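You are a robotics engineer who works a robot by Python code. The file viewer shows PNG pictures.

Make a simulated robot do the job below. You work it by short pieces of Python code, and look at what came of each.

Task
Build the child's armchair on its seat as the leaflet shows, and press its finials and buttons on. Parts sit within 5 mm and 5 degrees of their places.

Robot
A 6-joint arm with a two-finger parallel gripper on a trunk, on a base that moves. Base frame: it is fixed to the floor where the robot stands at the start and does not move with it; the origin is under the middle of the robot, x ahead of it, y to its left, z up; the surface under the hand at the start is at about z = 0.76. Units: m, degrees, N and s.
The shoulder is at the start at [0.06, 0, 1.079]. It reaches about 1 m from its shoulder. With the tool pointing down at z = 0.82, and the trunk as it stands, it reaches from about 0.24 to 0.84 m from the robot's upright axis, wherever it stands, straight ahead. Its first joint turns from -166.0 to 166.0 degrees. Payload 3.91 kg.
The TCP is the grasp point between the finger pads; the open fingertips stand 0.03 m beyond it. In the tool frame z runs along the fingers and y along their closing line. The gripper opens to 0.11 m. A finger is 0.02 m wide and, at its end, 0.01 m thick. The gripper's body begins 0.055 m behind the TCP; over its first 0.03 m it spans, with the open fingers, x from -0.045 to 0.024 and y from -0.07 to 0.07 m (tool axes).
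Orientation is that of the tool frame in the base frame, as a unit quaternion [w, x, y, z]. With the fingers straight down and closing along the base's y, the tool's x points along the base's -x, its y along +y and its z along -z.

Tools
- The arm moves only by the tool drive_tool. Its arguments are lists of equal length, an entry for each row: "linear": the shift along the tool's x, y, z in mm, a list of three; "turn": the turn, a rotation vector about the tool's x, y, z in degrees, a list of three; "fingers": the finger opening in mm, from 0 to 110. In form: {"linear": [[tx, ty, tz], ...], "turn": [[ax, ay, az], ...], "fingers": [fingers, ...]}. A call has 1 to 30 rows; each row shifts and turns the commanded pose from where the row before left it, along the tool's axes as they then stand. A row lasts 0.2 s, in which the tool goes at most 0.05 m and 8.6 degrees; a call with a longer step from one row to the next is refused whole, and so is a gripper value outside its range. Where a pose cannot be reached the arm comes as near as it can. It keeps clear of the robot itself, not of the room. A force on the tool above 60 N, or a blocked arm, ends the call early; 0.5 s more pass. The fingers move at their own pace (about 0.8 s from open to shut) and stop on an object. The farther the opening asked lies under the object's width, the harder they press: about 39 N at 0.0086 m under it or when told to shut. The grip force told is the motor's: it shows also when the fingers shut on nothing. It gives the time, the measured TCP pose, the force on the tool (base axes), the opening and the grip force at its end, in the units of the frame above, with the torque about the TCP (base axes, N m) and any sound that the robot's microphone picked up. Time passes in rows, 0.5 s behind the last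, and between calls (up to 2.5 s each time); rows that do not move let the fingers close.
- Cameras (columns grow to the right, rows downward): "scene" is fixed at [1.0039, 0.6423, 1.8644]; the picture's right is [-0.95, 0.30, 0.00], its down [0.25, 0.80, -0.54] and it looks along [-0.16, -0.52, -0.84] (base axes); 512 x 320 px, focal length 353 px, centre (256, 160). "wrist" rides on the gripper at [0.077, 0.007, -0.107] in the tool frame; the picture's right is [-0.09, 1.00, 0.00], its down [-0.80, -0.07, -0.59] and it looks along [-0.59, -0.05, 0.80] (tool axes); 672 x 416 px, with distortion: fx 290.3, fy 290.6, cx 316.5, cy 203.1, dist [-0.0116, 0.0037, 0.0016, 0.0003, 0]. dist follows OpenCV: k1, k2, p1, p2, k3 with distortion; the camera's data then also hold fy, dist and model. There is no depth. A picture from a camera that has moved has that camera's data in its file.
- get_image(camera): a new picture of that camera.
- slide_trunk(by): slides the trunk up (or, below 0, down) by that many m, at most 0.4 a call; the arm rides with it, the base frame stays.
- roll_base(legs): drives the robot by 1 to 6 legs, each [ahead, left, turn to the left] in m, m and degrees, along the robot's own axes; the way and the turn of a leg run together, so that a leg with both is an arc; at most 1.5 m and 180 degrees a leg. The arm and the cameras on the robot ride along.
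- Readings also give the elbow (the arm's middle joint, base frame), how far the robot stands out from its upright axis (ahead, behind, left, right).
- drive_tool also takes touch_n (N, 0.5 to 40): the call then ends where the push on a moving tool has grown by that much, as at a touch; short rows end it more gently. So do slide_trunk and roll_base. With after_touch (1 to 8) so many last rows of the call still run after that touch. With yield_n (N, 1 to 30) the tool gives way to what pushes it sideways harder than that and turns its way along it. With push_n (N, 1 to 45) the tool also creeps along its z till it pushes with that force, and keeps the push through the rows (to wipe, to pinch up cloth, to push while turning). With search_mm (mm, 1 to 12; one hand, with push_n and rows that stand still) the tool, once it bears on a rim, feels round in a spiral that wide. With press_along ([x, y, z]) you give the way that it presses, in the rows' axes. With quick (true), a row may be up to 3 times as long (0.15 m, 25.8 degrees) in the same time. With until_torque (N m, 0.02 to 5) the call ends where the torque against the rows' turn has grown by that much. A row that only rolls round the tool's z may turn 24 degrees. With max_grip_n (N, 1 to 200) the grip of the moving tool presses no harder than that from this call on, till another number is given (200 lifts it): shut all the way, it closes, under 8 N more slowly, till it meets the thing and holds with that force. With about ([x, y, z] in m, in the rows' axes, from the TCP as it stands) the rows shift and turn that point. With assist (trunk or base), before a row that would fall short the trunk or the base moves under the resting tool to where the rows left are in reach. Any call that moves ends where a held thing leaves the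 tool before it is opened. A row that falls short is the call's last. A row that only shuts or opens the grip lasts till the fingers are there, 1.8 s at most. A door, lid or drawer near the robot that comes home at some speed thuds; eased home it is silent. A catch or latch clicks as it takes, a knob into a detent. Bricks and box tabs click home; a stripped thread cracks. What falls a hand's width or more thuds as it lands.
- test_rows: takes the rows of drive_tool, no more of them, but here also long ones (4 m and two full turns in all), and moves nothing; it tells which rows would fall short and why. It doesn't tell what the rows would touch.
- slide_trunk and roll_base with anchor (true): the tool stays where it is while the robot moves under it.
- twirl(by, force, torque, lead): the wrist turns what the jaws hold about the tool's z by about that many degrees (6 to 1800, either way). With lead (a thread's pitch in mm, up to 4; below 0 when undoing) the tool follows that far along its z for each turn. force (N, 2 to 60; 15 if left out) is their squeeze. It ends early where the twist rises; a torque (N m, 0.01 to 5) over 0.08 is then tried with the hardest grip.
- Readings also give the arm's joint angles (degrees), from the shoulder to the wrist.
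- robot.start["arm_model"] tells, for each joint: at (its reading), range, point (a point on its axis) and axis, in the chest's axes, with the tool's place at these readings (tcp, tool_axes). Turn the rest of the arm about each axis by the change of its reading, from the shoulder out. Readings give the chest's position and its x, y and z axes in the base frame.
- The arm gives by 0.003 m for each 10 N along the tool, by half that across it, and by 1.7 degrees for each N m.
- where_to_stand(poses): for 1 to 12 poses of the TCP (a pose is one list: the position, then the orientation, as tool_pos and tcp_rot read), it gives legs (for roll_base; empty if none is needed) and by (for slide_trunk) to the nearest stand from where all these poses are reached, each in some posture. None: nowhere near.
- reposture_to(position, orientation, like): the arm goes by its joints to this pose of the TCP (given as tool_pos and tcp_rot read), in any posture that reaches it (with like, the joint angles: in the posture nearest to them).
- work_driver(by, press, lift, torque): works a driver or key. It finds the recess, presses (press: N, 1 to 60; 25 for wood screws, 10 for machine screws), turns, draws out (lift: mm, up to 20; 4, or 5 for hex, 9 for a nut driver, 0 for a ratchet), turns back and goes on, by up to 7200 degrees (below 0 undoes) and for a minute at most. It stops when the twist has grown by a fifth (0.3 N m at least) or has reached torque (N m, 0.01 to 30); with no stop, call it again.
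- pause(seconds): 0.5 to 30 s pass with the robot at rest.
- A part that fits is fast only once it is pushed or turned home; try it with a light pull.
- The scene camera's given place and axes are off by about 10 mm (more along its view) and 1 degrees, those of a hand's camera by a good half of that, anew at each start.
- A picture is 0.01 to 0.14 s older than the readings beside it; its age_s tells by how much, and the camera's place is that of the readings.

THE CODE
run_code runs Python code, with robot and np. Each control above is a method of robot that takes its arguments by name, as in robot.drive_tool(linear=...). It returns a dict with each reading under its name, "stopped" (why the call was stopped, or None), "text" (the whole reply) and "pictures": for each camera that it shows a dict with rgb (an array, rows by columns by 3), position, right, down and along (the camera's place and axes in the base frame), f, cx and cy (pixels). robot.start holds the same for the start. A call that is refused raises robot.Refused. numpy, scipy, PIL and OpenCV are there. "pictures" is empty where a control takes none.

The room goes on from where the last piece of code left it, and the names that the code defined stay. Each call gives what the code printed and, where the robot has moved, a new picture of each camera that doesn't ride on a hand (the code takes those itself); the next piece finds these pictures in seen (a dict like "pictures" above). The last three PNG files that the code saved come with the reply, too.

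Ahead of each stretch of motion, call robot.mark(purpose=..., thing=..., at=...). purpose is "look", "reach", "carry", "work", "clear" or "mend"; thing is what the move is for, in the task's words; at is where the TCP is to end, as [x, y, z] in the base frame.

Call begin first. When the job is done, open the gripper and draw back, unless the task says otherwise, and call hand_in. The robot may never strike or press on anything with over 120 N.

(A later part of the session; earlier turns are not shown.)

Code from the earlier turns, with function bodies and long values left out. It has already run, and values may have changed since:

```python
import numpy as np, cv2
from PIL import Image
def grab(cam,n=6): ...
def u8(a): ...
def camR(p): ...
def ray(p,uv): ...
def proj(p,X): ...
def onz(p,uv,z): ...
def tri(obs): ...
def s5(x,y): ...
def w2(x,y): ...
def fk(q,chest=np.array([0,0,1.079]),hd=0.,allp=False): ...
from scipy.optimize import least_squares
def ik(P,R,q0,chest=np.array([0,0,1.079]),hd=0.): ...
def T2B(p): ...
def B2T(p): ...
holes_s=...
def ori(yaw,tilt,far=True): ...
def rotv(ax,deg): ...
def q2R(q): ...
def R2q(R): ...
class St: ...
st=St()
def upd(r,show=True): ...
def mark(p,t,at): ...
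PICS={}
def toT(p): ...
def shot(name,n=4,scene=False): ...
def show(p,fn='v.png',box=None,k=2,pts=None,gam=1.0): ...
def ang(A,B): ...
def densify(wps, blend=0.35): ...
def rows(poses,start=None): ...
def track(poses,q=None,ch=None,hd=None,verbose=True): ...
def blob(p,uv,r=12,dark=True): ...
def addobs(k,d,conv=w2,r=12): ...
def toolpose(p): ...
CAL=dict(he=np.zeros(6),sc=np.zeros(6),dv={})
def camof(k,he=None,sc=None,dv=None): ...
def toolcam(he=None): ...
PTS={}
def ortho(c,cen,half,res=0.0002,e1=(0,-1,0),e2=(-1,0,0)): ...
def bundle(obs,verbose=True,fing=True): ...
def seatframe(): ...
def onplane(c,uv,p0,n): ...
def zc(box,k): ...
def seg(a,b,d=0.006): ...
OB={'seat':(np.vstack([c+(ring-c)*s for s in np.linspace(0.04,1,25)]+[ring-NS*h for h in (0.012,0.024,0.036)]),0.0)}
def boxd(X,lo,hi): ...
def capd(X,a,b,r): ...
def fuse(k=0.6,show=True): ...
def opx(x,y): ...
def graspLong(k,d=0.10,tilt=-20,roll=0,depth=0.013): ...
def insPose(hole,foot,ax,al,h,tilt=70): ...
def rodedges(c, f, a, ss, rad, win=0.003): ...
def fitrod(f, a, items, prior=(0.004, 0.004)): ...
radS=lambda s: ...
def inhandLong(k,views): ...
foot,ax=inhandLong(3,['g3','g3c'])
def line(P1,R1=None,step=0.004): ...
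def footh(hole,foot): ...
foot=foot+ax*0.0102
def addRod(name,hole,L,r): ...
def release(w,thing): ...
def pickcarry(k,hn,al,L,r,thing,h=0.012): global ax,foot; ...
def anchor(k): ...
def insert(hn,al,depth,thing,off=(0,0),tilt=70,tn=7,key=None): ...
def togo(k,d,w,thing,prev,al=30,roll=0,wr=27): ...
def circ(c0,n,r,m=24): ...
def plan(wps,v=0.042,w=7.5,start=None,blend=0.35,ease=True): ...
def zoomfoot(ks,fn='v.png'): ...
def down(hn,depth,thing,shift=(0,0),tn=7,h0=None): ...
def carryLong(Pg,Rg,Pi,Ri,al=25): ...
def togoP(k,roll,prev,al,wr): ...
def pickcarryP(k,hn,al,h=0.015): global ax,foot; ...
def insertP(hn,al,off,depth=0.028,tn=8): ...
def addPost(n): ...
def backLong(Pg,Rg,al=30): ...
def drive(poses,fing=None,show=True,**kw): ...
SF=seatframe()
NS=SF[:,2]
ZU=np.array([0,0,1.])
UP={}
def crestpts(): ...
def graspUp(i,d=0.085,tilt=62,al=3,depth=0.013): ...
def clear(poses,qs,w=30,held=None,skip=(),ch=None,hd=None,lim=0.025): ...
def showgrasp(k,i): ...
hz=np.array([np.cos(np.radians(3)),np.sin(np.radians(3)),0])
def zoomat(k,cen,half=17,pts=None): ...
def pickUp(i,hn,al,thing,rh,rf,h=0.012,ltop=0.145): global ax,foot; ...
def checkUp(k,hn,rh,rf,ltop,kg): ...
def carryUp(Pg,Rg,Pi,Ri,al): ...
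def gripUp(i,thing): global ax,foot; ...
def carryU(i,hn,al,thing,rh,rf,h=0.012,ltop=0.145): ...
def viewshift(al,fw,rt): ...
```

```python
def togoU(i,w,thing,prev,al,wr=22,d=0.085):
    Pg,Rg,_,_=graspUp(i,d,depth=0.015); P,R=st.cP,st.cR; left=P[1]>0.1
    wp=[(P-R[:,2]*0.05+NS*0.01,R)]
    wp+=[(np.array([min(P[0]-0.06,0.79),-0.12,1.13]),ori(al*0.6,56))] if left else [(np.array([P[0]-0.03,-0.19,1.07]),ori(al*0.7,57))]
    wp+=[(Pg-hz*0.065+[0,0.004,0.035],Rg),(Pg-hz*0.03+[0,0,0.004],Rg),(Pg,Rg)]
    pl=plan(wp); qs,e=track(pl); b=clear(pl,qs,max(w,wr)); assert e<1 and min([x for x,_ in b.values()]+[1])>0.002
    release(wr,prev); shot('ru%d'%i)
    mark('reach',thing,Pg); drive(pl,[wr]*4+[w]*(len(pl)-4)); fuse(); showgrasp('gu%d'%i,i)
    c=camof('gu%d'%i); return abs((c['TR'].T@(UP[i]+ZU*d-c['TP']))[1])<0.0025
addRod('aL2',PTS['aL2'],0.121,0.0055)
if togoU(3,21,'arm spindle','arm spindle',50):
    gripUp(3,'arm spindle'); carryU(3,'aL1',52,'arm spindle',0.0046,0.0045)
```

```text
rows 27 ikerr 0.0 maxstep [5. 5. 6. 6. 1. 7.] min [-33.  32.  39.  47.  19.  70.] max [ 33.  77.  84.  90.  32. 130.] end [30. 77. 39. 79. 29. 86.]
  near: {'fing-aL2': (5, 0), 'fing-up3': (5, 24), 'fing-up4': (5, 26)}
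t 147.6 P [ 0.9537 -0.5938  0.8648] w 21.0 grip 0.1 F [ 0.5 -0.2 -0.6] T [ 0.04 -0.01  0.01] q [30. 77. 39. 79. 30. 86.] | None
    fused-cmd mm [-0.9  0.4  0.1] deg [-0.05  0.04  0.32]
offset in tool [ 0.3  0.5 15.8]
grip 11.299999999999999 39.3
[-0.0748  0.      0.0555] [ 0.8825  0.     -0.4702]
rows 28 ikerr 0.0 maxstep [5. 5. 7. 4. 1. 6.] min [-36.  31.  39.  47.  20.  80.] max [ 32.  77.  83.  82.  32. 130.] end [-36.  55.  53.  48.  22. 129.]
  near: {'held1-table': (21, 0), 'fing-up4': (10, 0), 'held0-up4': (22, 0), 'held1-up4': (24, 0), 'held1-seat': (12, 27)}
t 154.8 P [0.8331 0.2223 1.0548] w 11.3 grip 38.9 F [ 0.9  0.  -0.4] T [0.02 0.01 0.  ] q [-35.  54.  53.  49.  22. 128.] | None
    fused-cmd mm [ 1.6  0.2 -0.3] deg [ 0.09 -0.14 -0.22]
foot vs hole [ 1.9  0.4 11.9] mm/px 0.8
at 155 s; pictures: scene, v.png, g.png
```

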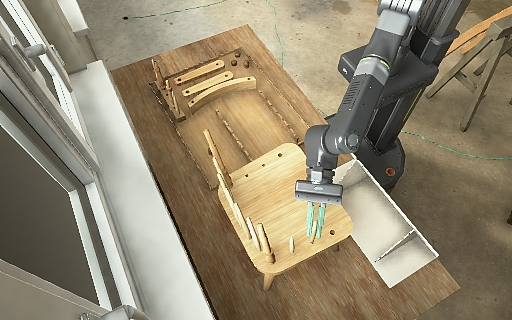

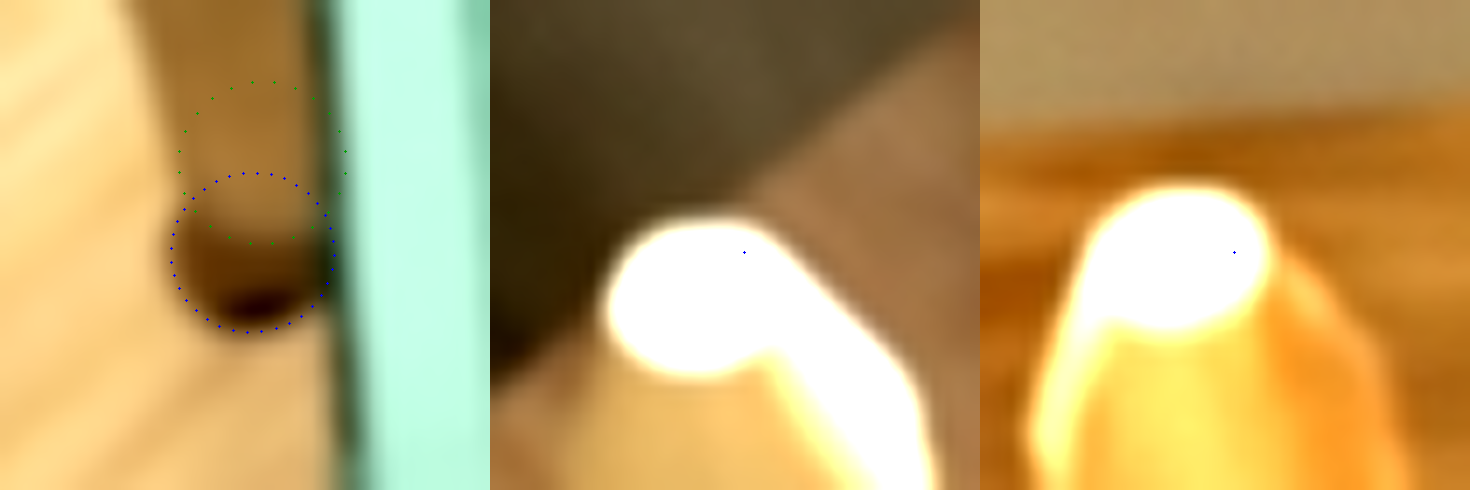

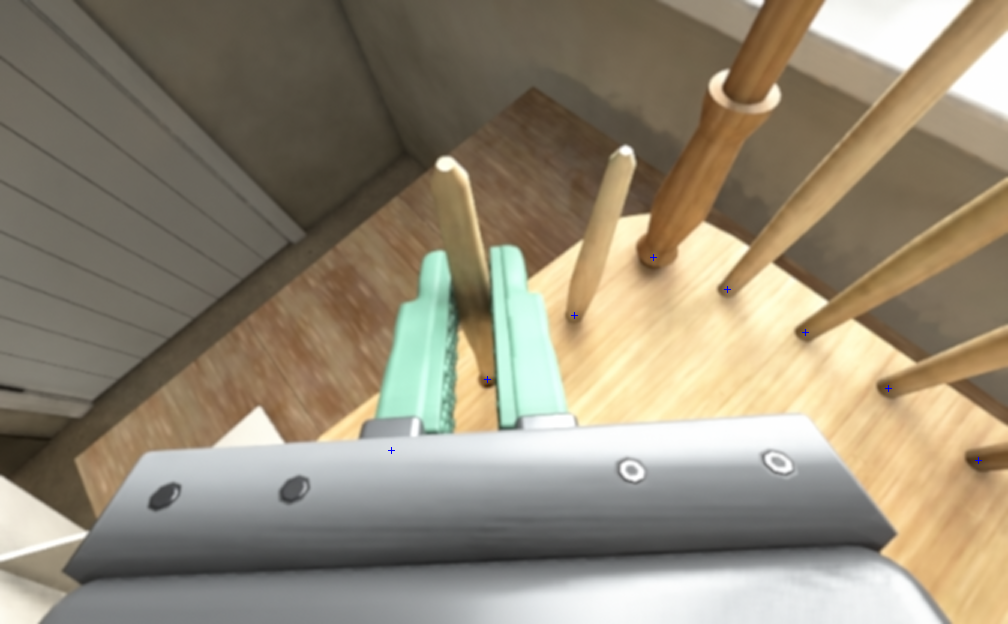

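```python
ok=down('aL1',0.0245,'arm spindle',viewshift(52,-1.7,-1.4))
if ok:
    addRod('aL1',PTS['aL1'],0.121,0.0055)
    if togoU(0,21,'arm spindle','arm spindle',52):
        gripUp(0,'arm spindle'); carryU(0,'aR2',36,'arm spindle',0.0046,0.0045)
```

```text
t 157.3 P [0.8282 0.2225 1.0167] w 11.3 grip 38.6 F [0.7 0.9 4.7] T [ 0.12 -0.03  0.  ] q [-35.  57.  55.  58.  20. 118.] | None
foot [  1.    0.4 -27.8] F [0.2 0.9 4.7]
rows 25 ikerr 0.0 maxstep [5. 5. 6. 7. 1. 8.] min [-35.  30.  52.  58.  19.  56.] max [ 26.  72.  87. 107.  27. 118.] end [23. 72. 52. 99. 23. 68.]
  near: {'fing-aL1': (5, 0), 'fing-up0': (5, 22), 'fing-up1': (4, 24)}
t 164.5 P [ 0.9485 -0.4794  0.8637] w 21.0 grip 0.1 F [ 0.4 -0.2  0.4] T [-0.01  0.02  0.01] q [ 23.  72.  52. 100.  23.  67.] | None
    fused-cmd mm [ 1.2  0.5 -0.9] deg [ 0.08 -0.21  0.01]
offset in tool [ 0.2  0.4 13.5]
grip 11.2 38.6
[-0.075   0.      0.0536] [ 0.8844  0.     -0.4668]
rows 19 ikerr 0.0 maxstep [4. 5. 6. 7. 2. 8.] min [-14.  38.  52.  56.  20.  67.] max [ 24.  72.  77.  99.  25. 114.] end [-14.  48.  65.  62.  23. 110.]
  near: {'held1-table': (21, 0), 'fing-up1': (9, 0), 'held0-up1': (22, 0), 'held1-up1': (24, 0), 'held1-seat': (12, 18)}
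t 169.7 P [ 0.8917 -0.0387  1.0505] w 11.4 grip 39.2 F [-0.5  1.4 -0.4] T [ 0.    0.01 -0.01] q [-14.  48.  65.  61.  24. 112.] | None
    fused-cmd mm [0.3 0.2 1.2] deg [-0.03  0.22 -0.1 ]
foot vs hole [-0.1  0.2 13.1] mm/px 0.8
at 170 s; pictures: scene, v.png, g.png
```

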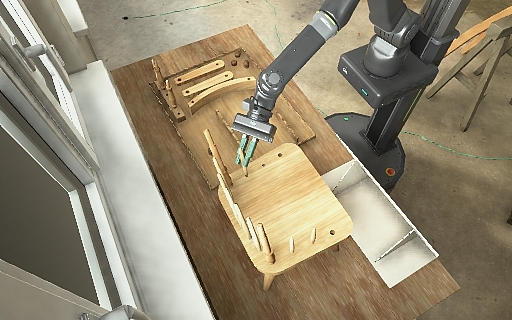

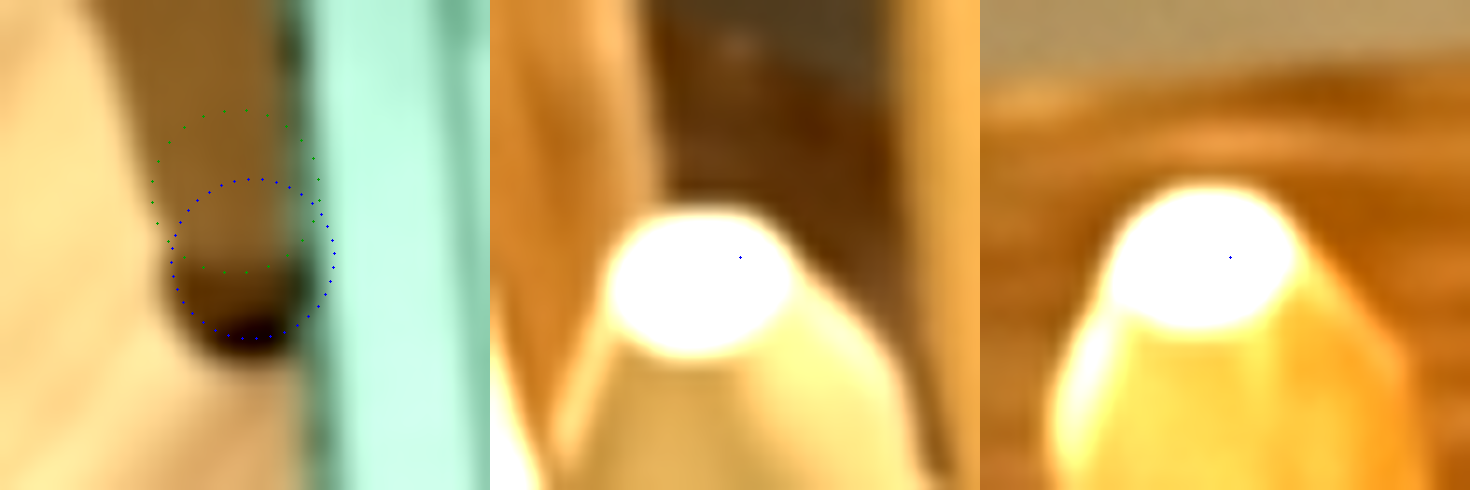

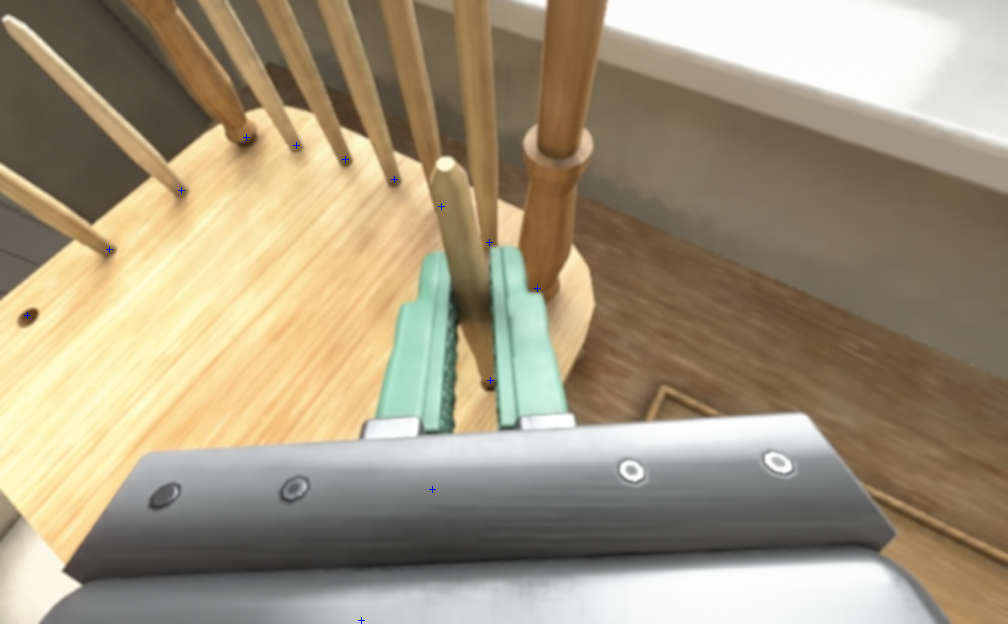

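```python
ok=down('aR2',0.0255,'arm spindle',viewshift(36,-1.65,-0.25))
if ok:
    addRod('aR2',PTS['aR2'],0.121,0.0055)
    if togoU(5,21,'arm spindle','arm spindle',36):
        gripUp(5,'arm spindle'); carryU(5,'aR1',38,'arm spindle',0.0046,0.0045)
```

```text
t 172.8 P [ 0.8868 -0.0387  1.012 ] w 11.4 grip 38.8 F [-0.3  0.8  0.5] T [0.03 0.04 0.03] q [-13.  51.  66.  72.  23. 100.] | stopped in row 11: the force on the tool changed by as much as was asked; the commanded po
foot [ -0.3  -0.1 -26. ] F [-0.3  0.8  0.5]
rows 22 ikerr 0.0 maxstep [4. 5. 7. 4. 2. 6.] min [-13.  41.  25.  67.  22.  77.] max [ 37.  83.  77.  83.  36. 101.] end [34. 83. 25. 67. 35. 98.]
  near: {'fing-aR2': (5, 0), 'fing-up4': (4, 21), 'fing-up5': (5, 19)}
t 179.1 P [ 0.9593 -0.6705  0.8621] w 21.4 grip 0.0 F [-0.2  0.1 -1. ] T [ 0.01 -0.01  0.  ] q [34. 83. 26. 68. 35. 97.] | None
    fused-cmd mm [ 1.   0.3 -2.3] deg [-0.11 -0.04  0.03]
offset in tool [ 1.5  0.3 13. ]
grip 11.5 38.6
[-0.0738  0.      0.0534] [ 0.8833  0.     -0.4689]
rows 23 ikerr 0.0 maxstep [5. 6. 8. 4. 2. 6.] min [-13.  32.  26.  66.  21.  81.] max [ 36.  83.  86.  79.  37. 103.] end [-13.  42.  75.  72.  24.  99.]
  near: {'held1-table': (22, 0), 'fing-up4': (9, 0), 'held0-up4': (21, 0), 'held1-up4': (23, 0), 'held1-seat': (12, 22)}
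t 185.3 P [ 0.8324 -0.0446  1.0541] w 11.5 grip 38.4 F [ 0.6  0.3 -0.2] T [0.01 0.02 0.  ] q [-13.  42.  75.  72.  24.  98.] | None
    fused-cmd mm [ 1.2 -0.3  0. ] deg [ 0.15 -0.12 -0.02]
foot vs hole [ 1.3 -0.1 12.2] mm/px 0.79
at 185 s; pictures: scene, v.png, g.png
```

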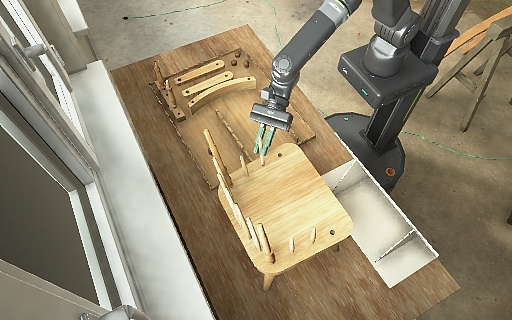

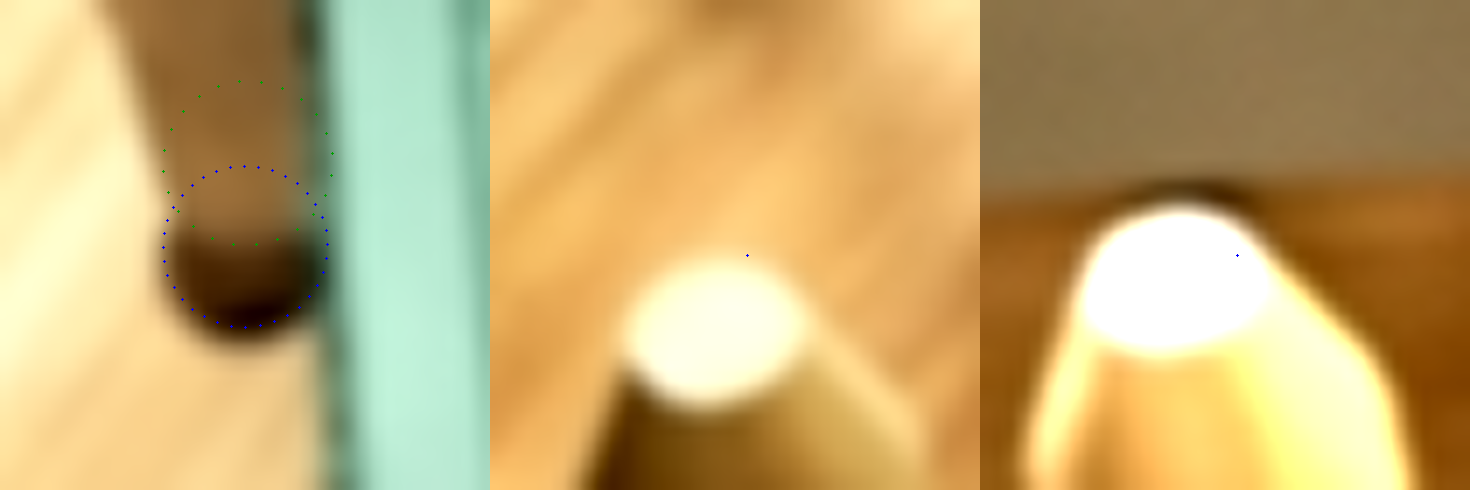

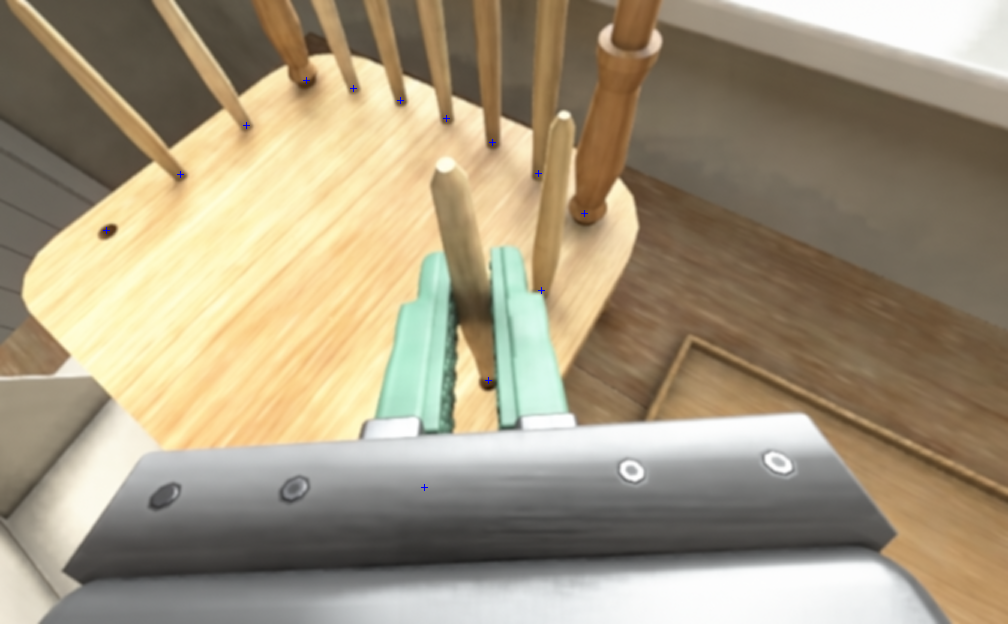

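```python
ok=down('aR1',0.0255,'arm spindle',viewshift(38,-1.65,-0.85))
if ok:
    addRod('aR1',PTS['aR1'],0.121,0.0055)
    if togoU(1,34,'arm post','arm spindle',38,d=0.127):
        Pi,Ri=insPose(PTS['stL'],st.cR.T@(UP[1]-st.cP),st.cR.T@ZU,55,0.012,62)
        pl=plan(carryUp(st.cP,st.cR,Pi,Ri,55)); qs,e=track(pl); f_=st.cR.T@(UP[1]-st.cP); a1=st.cR.T@ZU; clear(pl,qs,21,[(f_+a1*0.01,f_+a1*0.16,0.01)],skip=('up1','block'),lim=0.05)
```

```text
t 188.2 P [ 0.8267 -0.0439  1.0173] w 11.5 grip 39.1 F [ 2.4 -0.5 -2.9] T [-0.04 -0.07 -0.03] q [-12.  45.  77.  82.  24.  87.] | stopped in row 11: the force on the tool changed by as much as was asked; the commanded po
foot [ -0.6  -0.  -25.7] F [ 2.6 -0.5 -2.6]
rows 18 ikerr 0.0 maxstep [4. 4. 6. 4. 1. 5.] min [-12.  35.  50.  78.  23.  68.] max [28. 69. 86. 94. 28. 89.] end [25. 69. 50. 86. 24. 81.]
  near: {'fing-aR1': (11, 0), 'fing-up1': (6, 15)}
t 193.7 P [ 0.9519 -0.5176  0.9064] w 34.1 grip 0.1 F [-0.5  0.4 -0.4] T [0.03 0.05 0.01] q [25. 69. 50. 85. 24. 82.] | None
    fused-cmd mm [ 0.1  0.7 -0.8] deg [0.27 0.21 0.01]
offset in tool [-36.3   0.9  34.3]
rows 26 ikerr 0.0 maxstep [5. 5. 6. 4. 1. 5.] min [-38.  25.  50.  47.  20.  80.] max [ 26.  69.  90.  85.  27. 130.] end [-38.  47.  60.  48.  23. 129.]
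  near: {'held0-table': (22, 0), 'held0-crest': (39, 2), 'held0-seat': (12, 25), 'fing-aL1': (33, 25), 'held0-aL1': (45, 25)}
at 194 s; pictures: scene, g.png
```

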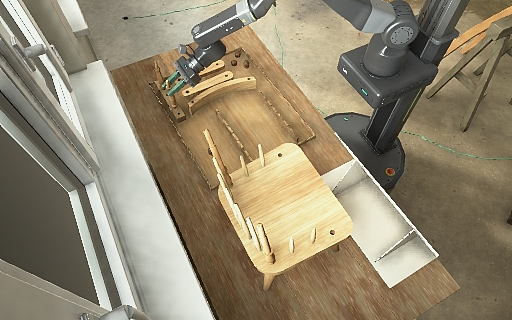

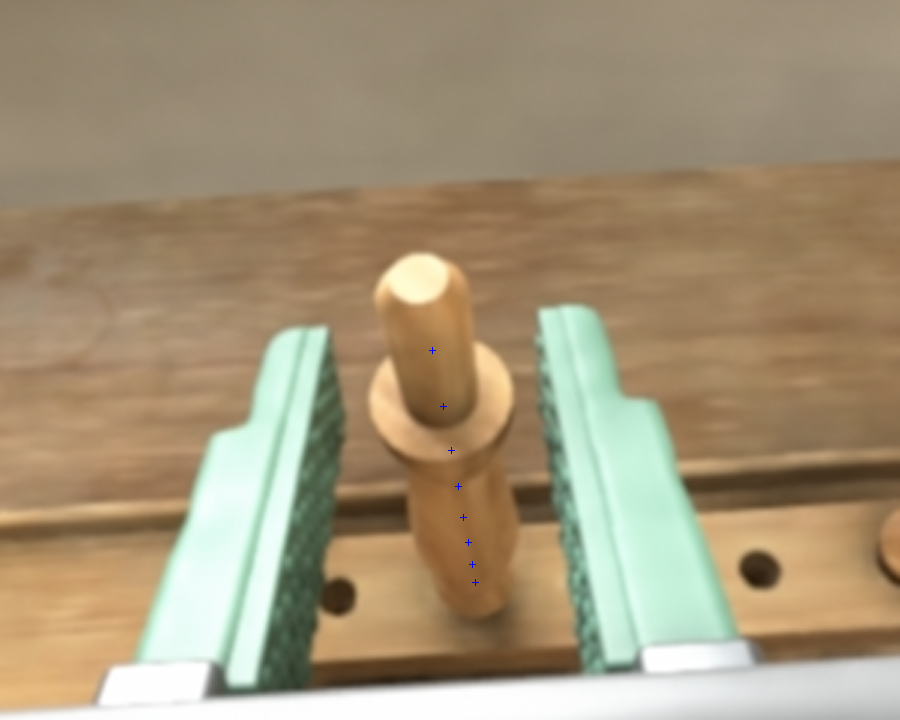

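```python
gripUp(1,'arm post'); carryU(1,'stL',55,'arm post',0.0068,0.0063,h=0.016,ltop=0.164)
```

```text
grip 20.299999999999997 39.1
[-0.1119  0.      0.075 ] [ 0.8813  0.     -0.4725]
rows 26 ikerr 0.0 maxstep [5. 5. 6. 4. 1. 5.] min [-38.  25.  50.  46.  21.  80.] max [ 26.  69.  90.  85.  27. 132.] end [-38.  47.  60.  47.  23. 131.]
  near: {'held1-table': (22, 0), 'held1-seat': (16, 25)}
t 200.8 P [0.7785 0.2272 1.1091] w 20.3 grip 39.1 F [ 0.6 -0.   0.4] T [ 0.02 -0.    0.01] q [-38.  46.  60.  48.  24. 130.] | None
    fused-cmd mm [0.5 0.4 1.6] deg [ 0.13 -0.06  0.12]
foot vs hole [ 0.5  0.7 17.7] mm/px 0.96
at 201 s; pictures: scene, v.png, g.png
```

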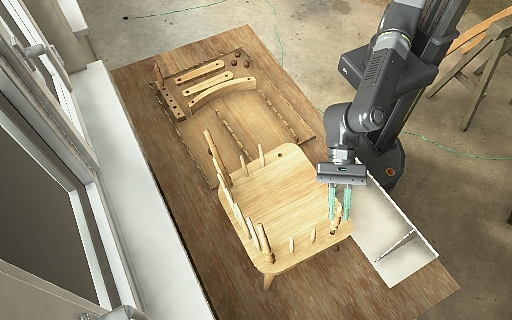

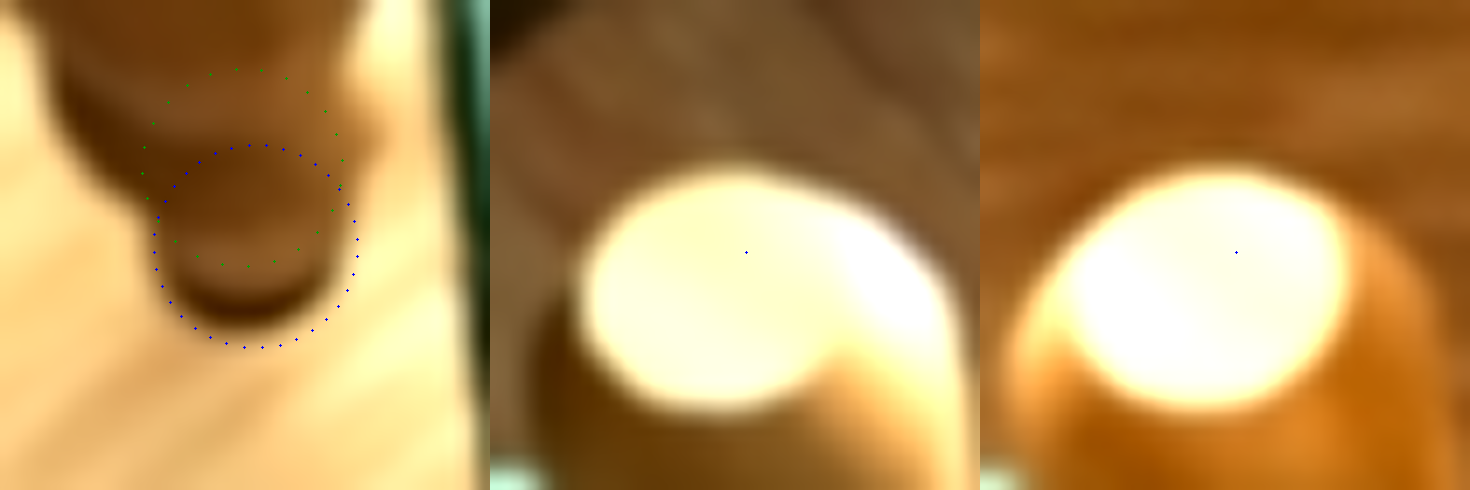

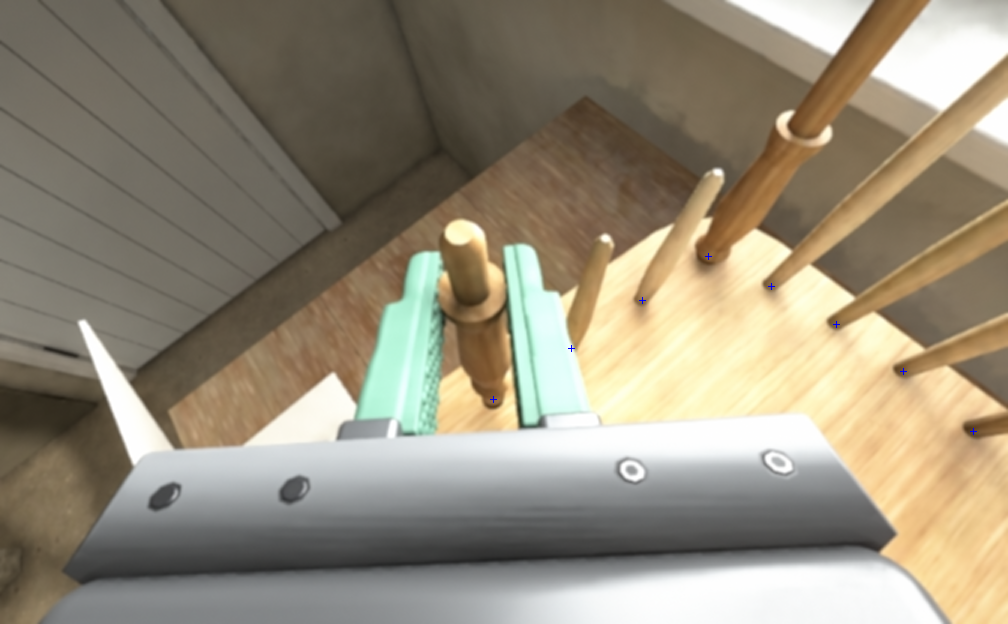

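```python
ok=down('stL',0.025,'arm post',viewshift(55,1.8,-0.9))
def addStump(n): OB[n]=(seg(PTS[n],PTS[n]+NS*0.139),0.0055); OB[n+'v']=(seg(PTS[n],PTS[n]+NS*0.10),0.0105)
if ok:
    addStump('stL')
    if togoU(4,34,'arm post','arm post',55,wr=34,d=0.127):
        gripUp(4,'arm post'); carryU(4,'stR',38,'arm post',0.0065,0.0062,h=0.016,ltop=0.164)
```

```text
t 203.9 P [0.7753 0.2297 1.0674] w 20.3 grip 38.3 F [0.1 0.1 0.7] T [-0.    0.04 -0.02] q [-38.  49.  62.  56.  22. 121.] | stopped in row 12: the force on the tool changed by as much as was asked; the commanded po
foot [  1.4   2.5 -24.7] F [0.  0.1 0.7]
rows 28 ikerr 0.0 maxstep [5. 5. 7. 4. 2. 6.] min [-38.  23.  34.  56.  19.  74.] max [ 35.  76.  94.  84.  34. 121.] end [32. 76. 34. 69. 33. 96.]
  near: {'fing-stL': (11, 0), 'fing-stLv': (6, 0), 'fing-up4': (6, 25)}
t 211.3 P [ 0.9568 -0.6327  0.9064] w 34.6 grip 0.1 F [ 0.4 -0.2 -0.3] T [ 0.02 -0.04 -0.04] q [32. 76. 35. 70. 32. 96.] | None
    fused-cmd mm [-0.4  0.7 -0.3] deg [-0.02 -0.03  0.07]
offset in tool [-36.7   0.7  34.9]
grip 20.400000000000002 39.2
[-0.1121  0.      0.075 ] [ 0.8831  0.     -0.4691]
rows 22 ikerr 0.0 maxstep [5. 5. 7. 4. 2. 6.] min [-15.  25.  35.  63.  20.  80.] max [ 34.  76.  94.  81.  35. 109.] end [-15.  32.  83.  66.  23. 106.]
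  near: {'held1-table': (21, 0), 'held1-seat': (16, 21)}
t 217.6 P [ 0.7781 -0.0509  1.1091] w 20.4 grip 38.9 F [-0.3 -0.6 -0.5] T [ 0.03 -0.01  0.01] q [-14.  32.  83.  66.  24. 106.] | None
    fused-cmd mm [ 1.2 -0.9  0.4] deg [-0.03 -0.11 -0.15]
foot vs hole [ 1.5 -0.9 16.6] mm/px 0.96
at 218 s; pictures: scene, v.png, g.png
```

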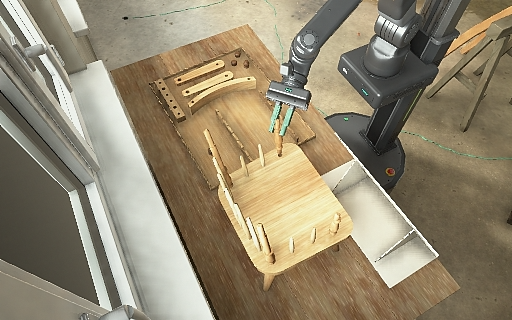

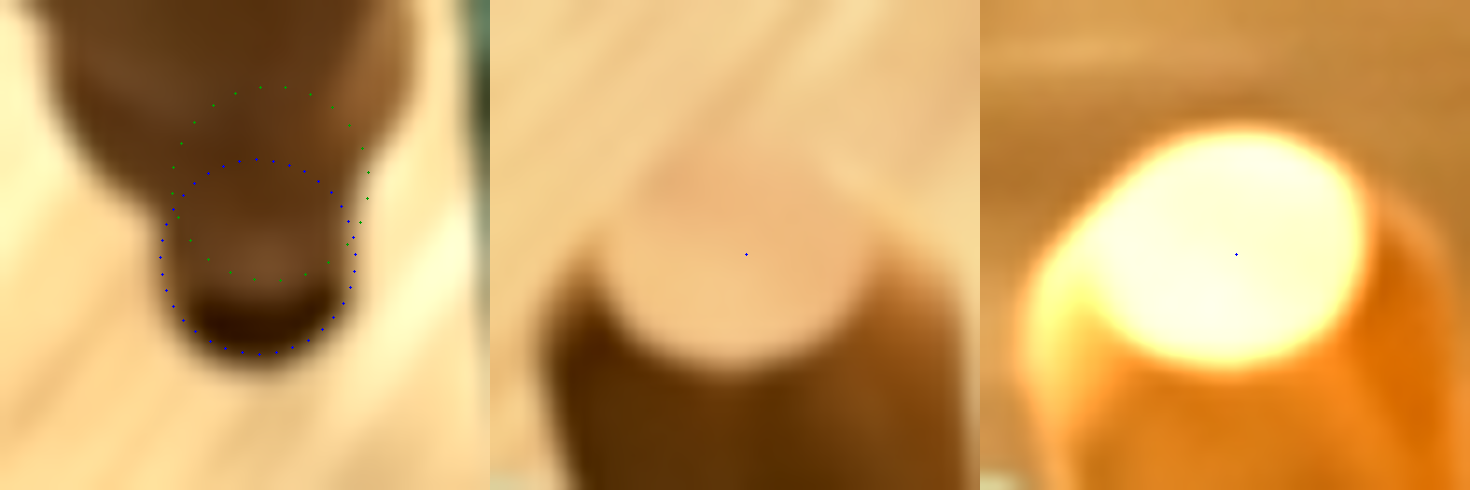

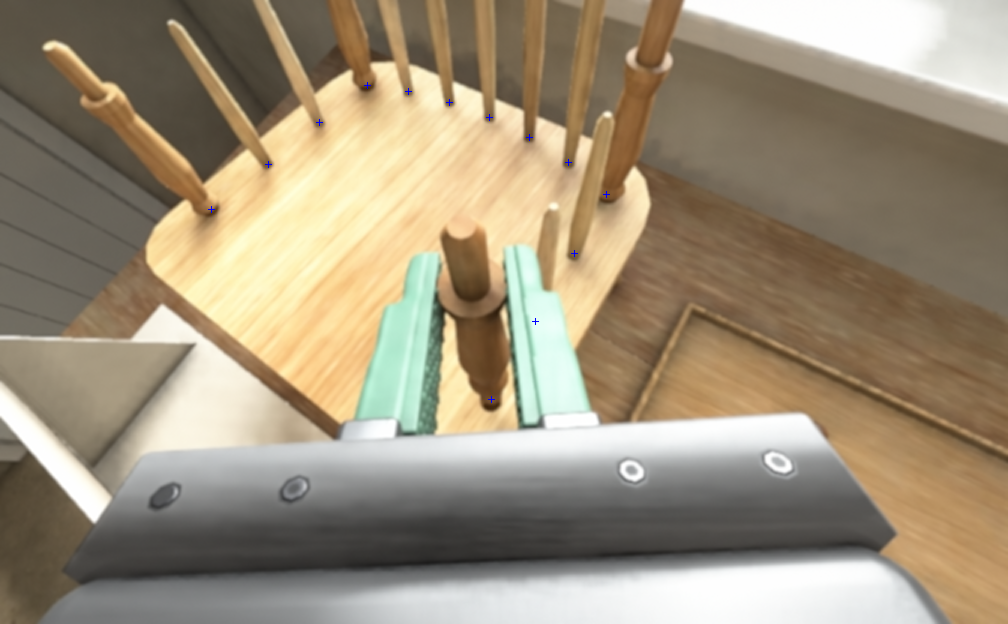

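```python
ok=down('stR',0.025,'arm post',viewshift(38,-0.1,-0.9))
if ok: addStump('stR')
shot('jstR',4,True)
ims=[ortho(camof(k),[0.79,-0.61,0.7835],(0.12,0.19),0.0004) for k in ('w4','u1','s0')]
Image.fromarray(u8(np.hstack(ims))).save('h.png')
```

```text
t 220.7 P [ 0.772  -0.0511  1.069 ] w 20.4 grip 38.8 F [ 1.1 -0.1 -0.4] T [-0.02 -0.06 -0.02] q [-13.  35.  86.  79.  23.  91.] | stopped in row 12: the force on the tool changed by as much as was asked; the commanded po
foot [  0.2  -1.5 -23.8] F [ 1.1 -0.1 -0.3]
at 221 s; pictures: scene, h.png
```

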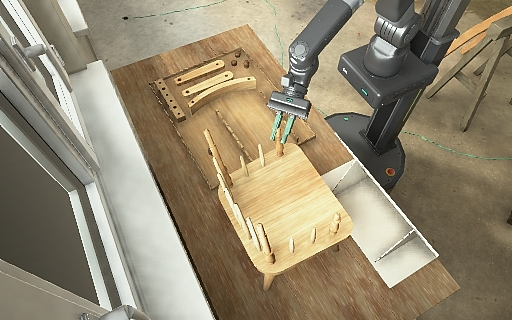

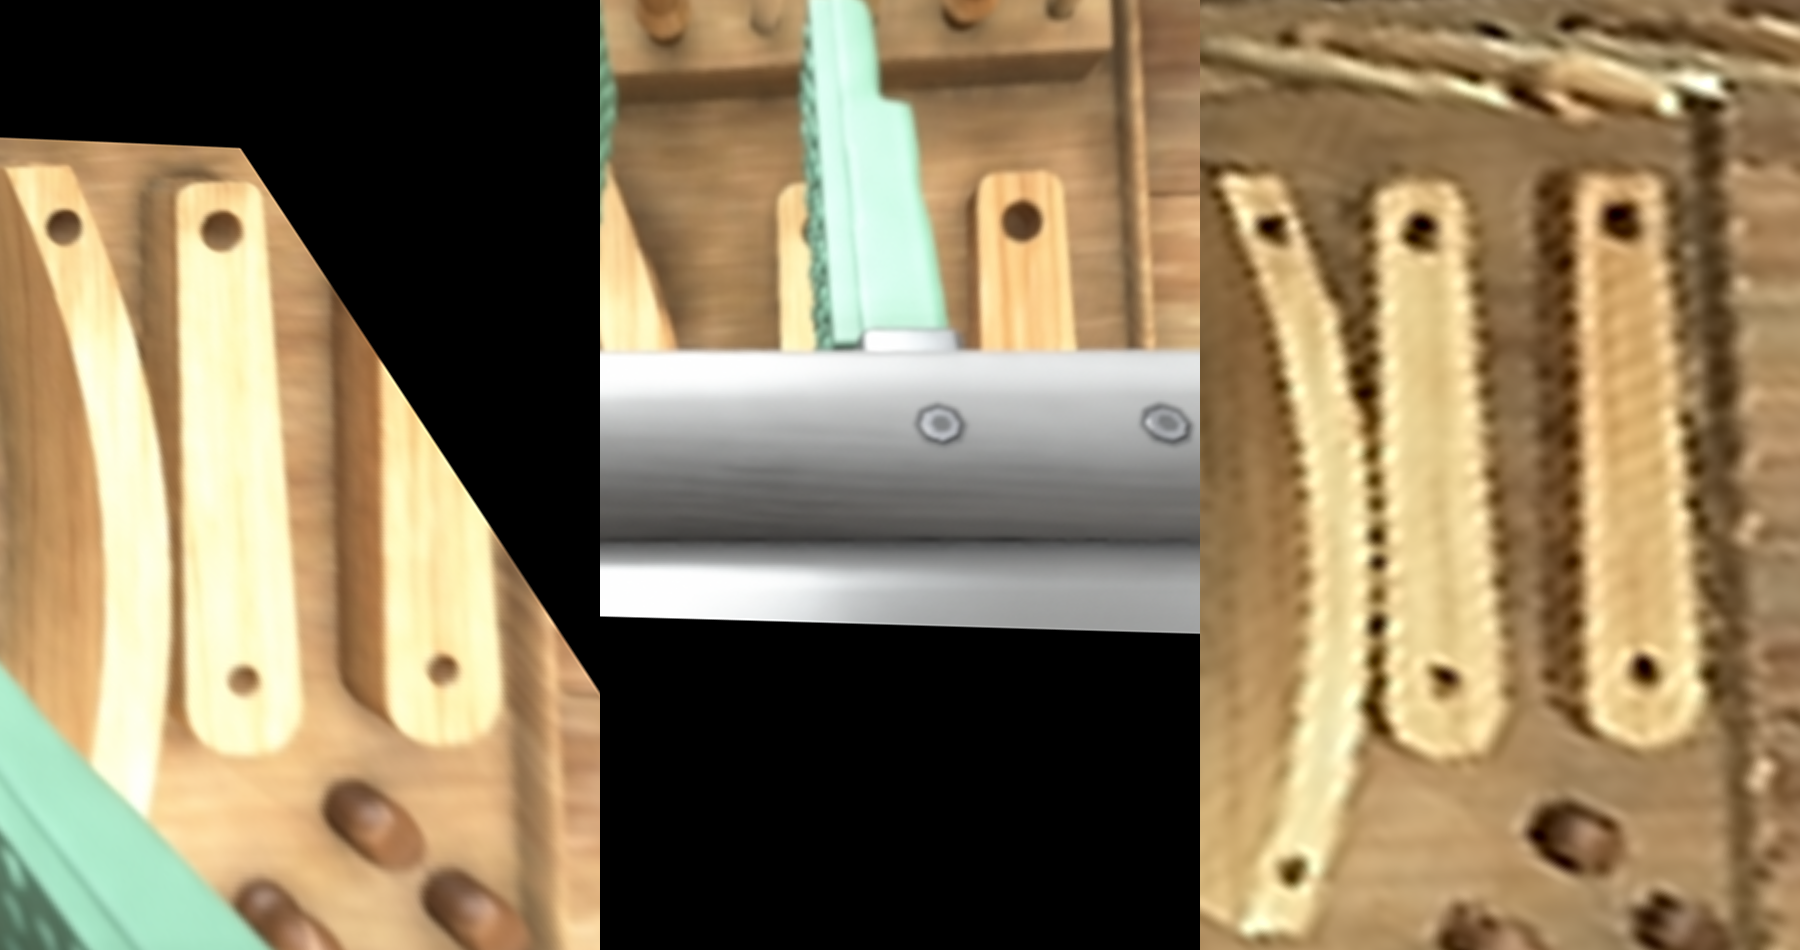

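```python
def gmask(uv,w):
    x,y=uv; 
    if y>300-(x-95)*0.058-6 and 35<x<605: return False
    hw=35+ (w/2+14)*1.9*(1+(y-160)/300)
    if y>155 and abs(x-(316+(y-165)*0.07))<hw+3-30: return False
    return True
radP=lambda s:np.interp(s,[0.115,0.232,0.234,0.29],[0.0075,0.0075,0.006,0.0058])
radB=lambda s:np.interp(s,[0,0.075,0.23,0.245],[0.0046,0.0063,0.0045,0.0043])
radA=lambda s:np.interp(s,[0,0.035,0.10,0.112],[0.0046,0.0058,0.0044,0.0042])
radT=lambda s:np.interp(s,[0.01,0.04,0.085,0.114,0.115,0.135],[0.007,0.0103,0.008,0.008,0.0053,0.0053])
ROD={**{n:(radB,np.arange(0.01,0.24,0.01)) for n in ('b1','b2','b3','b4','b5')},**{n:(radP,np.r_[np.arange(0.125,0.225,0.008),np.arange(0.245,0.29,0.008)]) for n in ('pL','pR')},
     **{n:(radA,np.arange(0.01,0.112,0.007)) for n in ('aL1','aL2','aR1','aR2')},**{n:(radT,np.r_[np.arange(0.025,0.08,0.008),0.122,0.128]) for n in ('stL','stR')}}
LEAN={n:np.array([0.012,0.]) for n in ROD}
def rodaxis(n,l=None): l=LEAN[n] if l is None else l; a=SF@np.array([l[0],l[1],1]); return PTS[n]+SF@np.array([l[0],l[1],0])*0.012,a/np.linalg.norm(a)
def fitleans(views,iters=2):
    for it in range(iters):
        data=[]
        for k,names in views.items():
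            c=camof(k)
            for n in names:
                f,a=rodaxis(n)
                for s,o,rr,q,X,dist in rodedges(c,f,a,ROD[n][1],ROD[n][0],0.002 if it==0 else 0.0014):
                    uv=proj(c,X)[0]
                    if q>5 and abs(rr-ROD[n][0](s))<0.0008 and gmask(uv,PICS[k]['w']): data.append((k,n,uv))
        ks=sorted({d[0] for d in data}); ns=sorted({d[1] for d in data})
        grp={}
        for k,n,uv in data: grp.setdefault((k,n),[]).append(uv)
        loc={}
        for (k,n),v in grp.items():
            c=camof(k); loc[(k,n)]=np.array([camR(c).T@ray(c,uv)[1] for uv in v])
        def res(x):
            r=[]; cs={k:camof(k,dv=x[6*i:6*i+6]) for i,k in enumerate(ks)}; L=x[6*len(ks):].reshape(-1,2)
            for (k,n),d in loc.items():
                f,a=rodaxis(n,L[ns.index(n)]); nn=np.cross(a,f-cs[k]['position']); nn/=np.linalg.norm(nn); r.append(d@(camR(cs[k]).T@nn)*290/0.6)
            dv=x[:6*len(ks)].reshape(-1,6); r+=[(dv[:,:3]/0.0008).ravel(),(dv[:,3:]/0.0015).ravel(),((L-[0.012,0])/0.02).ravel()]
            return np.concatenate(r)
        s=least_squares(res,np.r_[np.ravel([CAL['dv'].get(k,np.zeros(6)) for k in ks]),np.ravel([LEAN[n] for n in ns])],x_scale=0.001,loss='soft_l1')
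        for i,k in enumerate(ks): CAL['dv'][k]=s.x[6*i:6*i+6]
        for i,n in enumerate(ns): LEAN[n]=s.x[6*len(ks):].reshape(-1,2)[i]
    sd=np.sqrt(np.diag(np.linalg.inv(s.jac.T@s.jac)))[6*len(ks):].reshape(-1,2)
    for i,n in enumerate(ns): print(n,'lean mm/100mm',(LEAN[n]*100).round(2),'sd',(sd[i]*100).round(2),sum(len(v) for (k,m),v in grp.items() if m==n))
    print('median res px',np.median(np.abs(s.fun))*0.6)
B5=['b1','b2','b3','b4','b5']; BP=B5+['pL','pR']
VW={'ipR':B5+['pL'],'jpR':B5+['pL'],'rpR':B5+['pL'],'iaL2':BP,'ru3':BP,'iaL1':BP+['aL2'],'ru0':BP+['aL2'],'iaR2':BP+['aL2','aL1'],'ru5':BP+['aL2','aL1'],'iaR1':BP+['aL2','aL1','aR2'],'ru1':BP+['aL2','aL1','aR2'],
    'istL':BP+['aL2','aL1'],'ru4':BP+['aL2','aL1'],'istR':BP+['aL2','aL1','aR2','aR1','stL'],'jstR':BP+['aL2','aL1','aR2','aR1','stL']}
fitleans(VW)
```

```text
aL1 lean mm/100mm [ 1.27 -0.1 ] sd [0.38 0.4 ] 40
aL2 lean mm/100mm [ 1.34 -0.01] sd [0.33 0.24] 76
aR1 lean mm/100mm [ 1.54 -0.89] sd [1.9  0.87] 8
aR2 lean mm/100mm [ 0.92 -0.17] sd [1.48 0.62] 48
b1 lean mm/100mm [ 1.2  -0.36] sd [0.77 0.64] 72
b2 lean mm/100mm [ 0.93 -0.96] sd [0.44 0.51] 111
b3 lean mm/100mm [ 1.5  -0.44] sd [0.26 0.4 ] 107
b4 lean mm/100mm [ 1.76 -0.17] sd [0.15 0.17] 112
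b5 lean mm/100mm [ 1.59 -0.43] sd [0.2  0.12] 100
pL lean mm/100mm [2.42 0.02] sd [0.49 0.21] 14
pR lean mm/100mm [ 1.28 -0.94] sd [1.48 0.59] 6
stL lean mm/100mm [0.78 0.06] sd [0.52 1.98] 3
median res px 0.16201731964637436
at 221 s; pictures: none, as the robot has not moved
```

```python
for k in ('arm1','arm2'):
    B,F=PTS[k+'B'].copy(),PTS[k+'F'].copy(); e=(B-F)/np.linalg.norm(B-F); n=np.cross(ZU,e)
    OB[k]=(np.vstack([seg(F-e*0.022+n*s*0.014-ZU*0.008,B+e*0.012+n*s*0.009-ZU*0.008) for s in (-1,0,1)]),0.008)
KN={'fin1':(407,602),'fin2':(581,168),'but1':(519,164),'but2':(537,121)}
for n,uv in KN.items():
    X=onz(camof('s0'),s5(*uv),0.781 if 'fin' in n else 0.777); print(n,X); OB[n]=(seg(np.r_[X[:2],0.775],np.r_[X[:2],0.79 if 'fin' in n else 0.778]),0.0125); PTS[n+'0']=X
OB['rim']=(np.vstack([seg([0.575,-0.72,0.778],[0.99,-0.70,0.778]),seg([0.575,-0.72,0.778],[0.55,-0.15,0.778])]),0.003)
def armframe(k):
    B,F=PTS[k+'B'].copy(),PTS[k+'F'].copy(); B[2]=F[2]=0.7835; e=(B-F)/np.linalg.norm(B-F); return B,np.c_[e,np.cross(ZU,e),ZU]   # origin: rear hole on the top face
def graspArm(k,tilt=32):
    B,A=armframe(k); R=A@ori(0,tilt,False)
    corner=B-A[:,0]*0.101; corner[2]=0.7700     # lowest finger corner
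    P=corner-R@np.array([0.01,0,0.0285]); return P,R
Pg,Rg=graspArm('arm2'); print(Pg)
P,R=st.cP,st.cR
wp=[(P-R[:,2]*0.05+NS*0.01,R),(np.array([0.73,-0.24,1.06]),ori(70,35)),(np.array([0.74,-0.42,0.98]),ori(125,-2)),(Pg+[-0.01,0,0.07],Rg),(Pg+[0,0,0.025],Rg),(Pg,Rg)]
pl=plan(wp); qs,e=track(pl); b=clear(pl,qs,56); print(qs[::3].round(0))
B,A=armframe('arm2'); hB=Rg.T@(B-Pg); hA=Rg.T@A
def sideframe(s):
    e=PTS['p'+s]-PTS['st'+s]; e-=NS*(e@NS); e/=np.linalg.norm(e); return np.c_[e,np.cross(NS,e),NS]
def armPose(s,h,off=(0,0),yaw=0):
    A=sideframe(s)@rotv([0,0,1],yaw); R=A@hA.T; return PTS['p'+s]+NS*(h+0.017)+SF@np.array([off[0],off[1],0])/1000-R@hB,R
for s in 'LR':
  for vb in (-0.253,-0.08):
    for h in (0.31,0.108):
        P_,R_=armPose(s,h,(6,0)); q,e=ik(P_,R_,np.array([-20,40,40,-20,60,30]),np.array([0.13,vb,1.119]),0); print(s,vb,h,q.round(0),round(e,1))
```

```text
fin1 [ 0.9175 -0.2704  0.781 ]
fin2 [ 0.5982 -0.6137  0.781 ]
but1 [ 0.6421 -0.6474  0.777 ]
but2 [ 0.604  -0.6889  0.777 ]
[ 0.7806 -0.5839  0.7995]
rows 29 ikerr 0.0 maxstep [ 4.  4.  3.  9.  8. 17.] min [-13.  29.  64.  -2.  23. -67.] max [30. 68. 89. 79. 67. 98.] end [ 30.  68.  64.  41.  26. -67.]
  near: {'fing-stR': (22, 0), 'fing-stRv': (17, 0), 'fing-crest': (14, 26), 'fing-arm2': (8, 27), 'fing-table': (4, 28), 'body-crest': (14, 28), 'fing-arm1': (22, 28)}
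[[-13.  35.  86.  79.  23.  91.]
 [ -8.  29.  89.  65.  32.  98.]
 [  2.  33.  82.  47.  54.  92.]
 [  7.  39.  75.  32.  66.  80.]
 [  8.  43.  72.  18.  67.  66.]
 [  9.  46.  72.   5.  62.  51.]
 [ 13.  48.  76.  -2.  47.  31.]
 [ 19.  52.  77.   5.  32.   1.]
 [ 28.  58.  70.  28.  28. -47.]
 [ 30.  67.  64.  40.  27. -66.]]
L -0.253 0.31 [-44.  66.   2. -20.  88.  44.] 55.0
L -0.253 0.108 [-45.  75.  12. -21.  77.  51.] 0.0
L -0.08 0.31 [-33.  56.  18. -16.  86.  36.] 0.0
L -0.08 0.108 [-34.  56.  51. -20.  54.  48.] 0.0
R -0.253 0.31 [-25.  46.  34.  -8.  75.  20.] 0.0
R -0.253 0.108 [-26.  49.  62. -12.  45.  27.] 0.0
R -0.08 0.31 [-10.  40.  43.  -2.  71.   5.] 0.0
R -0.08 0.108 [-10.  45.  68.  -3.  41.   6.] 0.0
at 221 s; pictures: none, as the robot has not moved
```

```python
def jwp(Pa,Ra,Pb,Rb,qa,qb,n=5,lift=0.0,ch=None,hd=None):
    ch=st.ch if ch is None else ch; hd=st.hd if hd is None else hd
    qa,e1=ik(Pa,Ra,qa,ch,hd); qb,e2=ik(Pb,Rb,qb,ch,hd); assert max(e1,e2)<1,(e1,e2); out=[(Pa,Ra)]
    for t in np.linspace(0,1,n+1)[1:-1]:
        P,R=fk(qa+(qb-qa)*t,ch,hd); U,_,V=np.linalg.svd(R); out.append((P+ZU*lift*np.sin(np.pi*t),U@V))
    return out+[(Pb,Rb)]
wp=jwp(P-R[:,2]*0.05+NS*0.01,R,Pg+[-0.005,0,0.07],Rg,st.q,qs[-1],5,0.02)+[(Pg,Rg)]
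pl=plan(wp); qs,e=track(pl); b=clear(pl[:4],qs,34); b=clear(pl[4:],qs[4:],56)
assert e<1 and min(x for x,_ in b.values())>0.002
release(34,'arm post'); shot('rstR')
mark('reach','arm',Pg); drive(pl,[34]*5+[56]*(len(pl)-5)); fuse()
p=shot('ga2',4,True); c=camof('ga2'); B,A=armframe('arm2')
show(p,pts=proj(c,np.vstack([circ(B,ZU,0.008,12),circ(B-A[:,0]*0.18,ZU,0.00575,12)])))
```

```text
rows 28 ikerr 0.0 maxstep [2. 4. 2. 4. 2. 8.] min [-13.  29.  64.  36.  23. -67.] max [30. 68. 89. 79. 30. 96.] end [ 30.  68.  64.  41.  26. -67.]
  near: {'fing-stR': (11, 0), 'fing-stRv': (6, 0)}
  near: {'fing-crest': (14, 21), 'fing-arm2': (8, 22), 'fing-table': (4, 23), 'body-crest': (14, 23), 'fing-arm1': (22, 23)}
t 228.3 P [ 0.7789 -0.5854  0.7977] w 56.5 grip 0.1 F [-0.   0.8  0. ] T [-0.02 -0.06  0.02] q [ 30.  68.  64.  42.  26. -67.] | None
    fused-cmd mm [-1.7 -0.6 -1.6] deg [ 0.35 -0.03 -0.3 ]
at 228 s; pictures: scene, v.png
```

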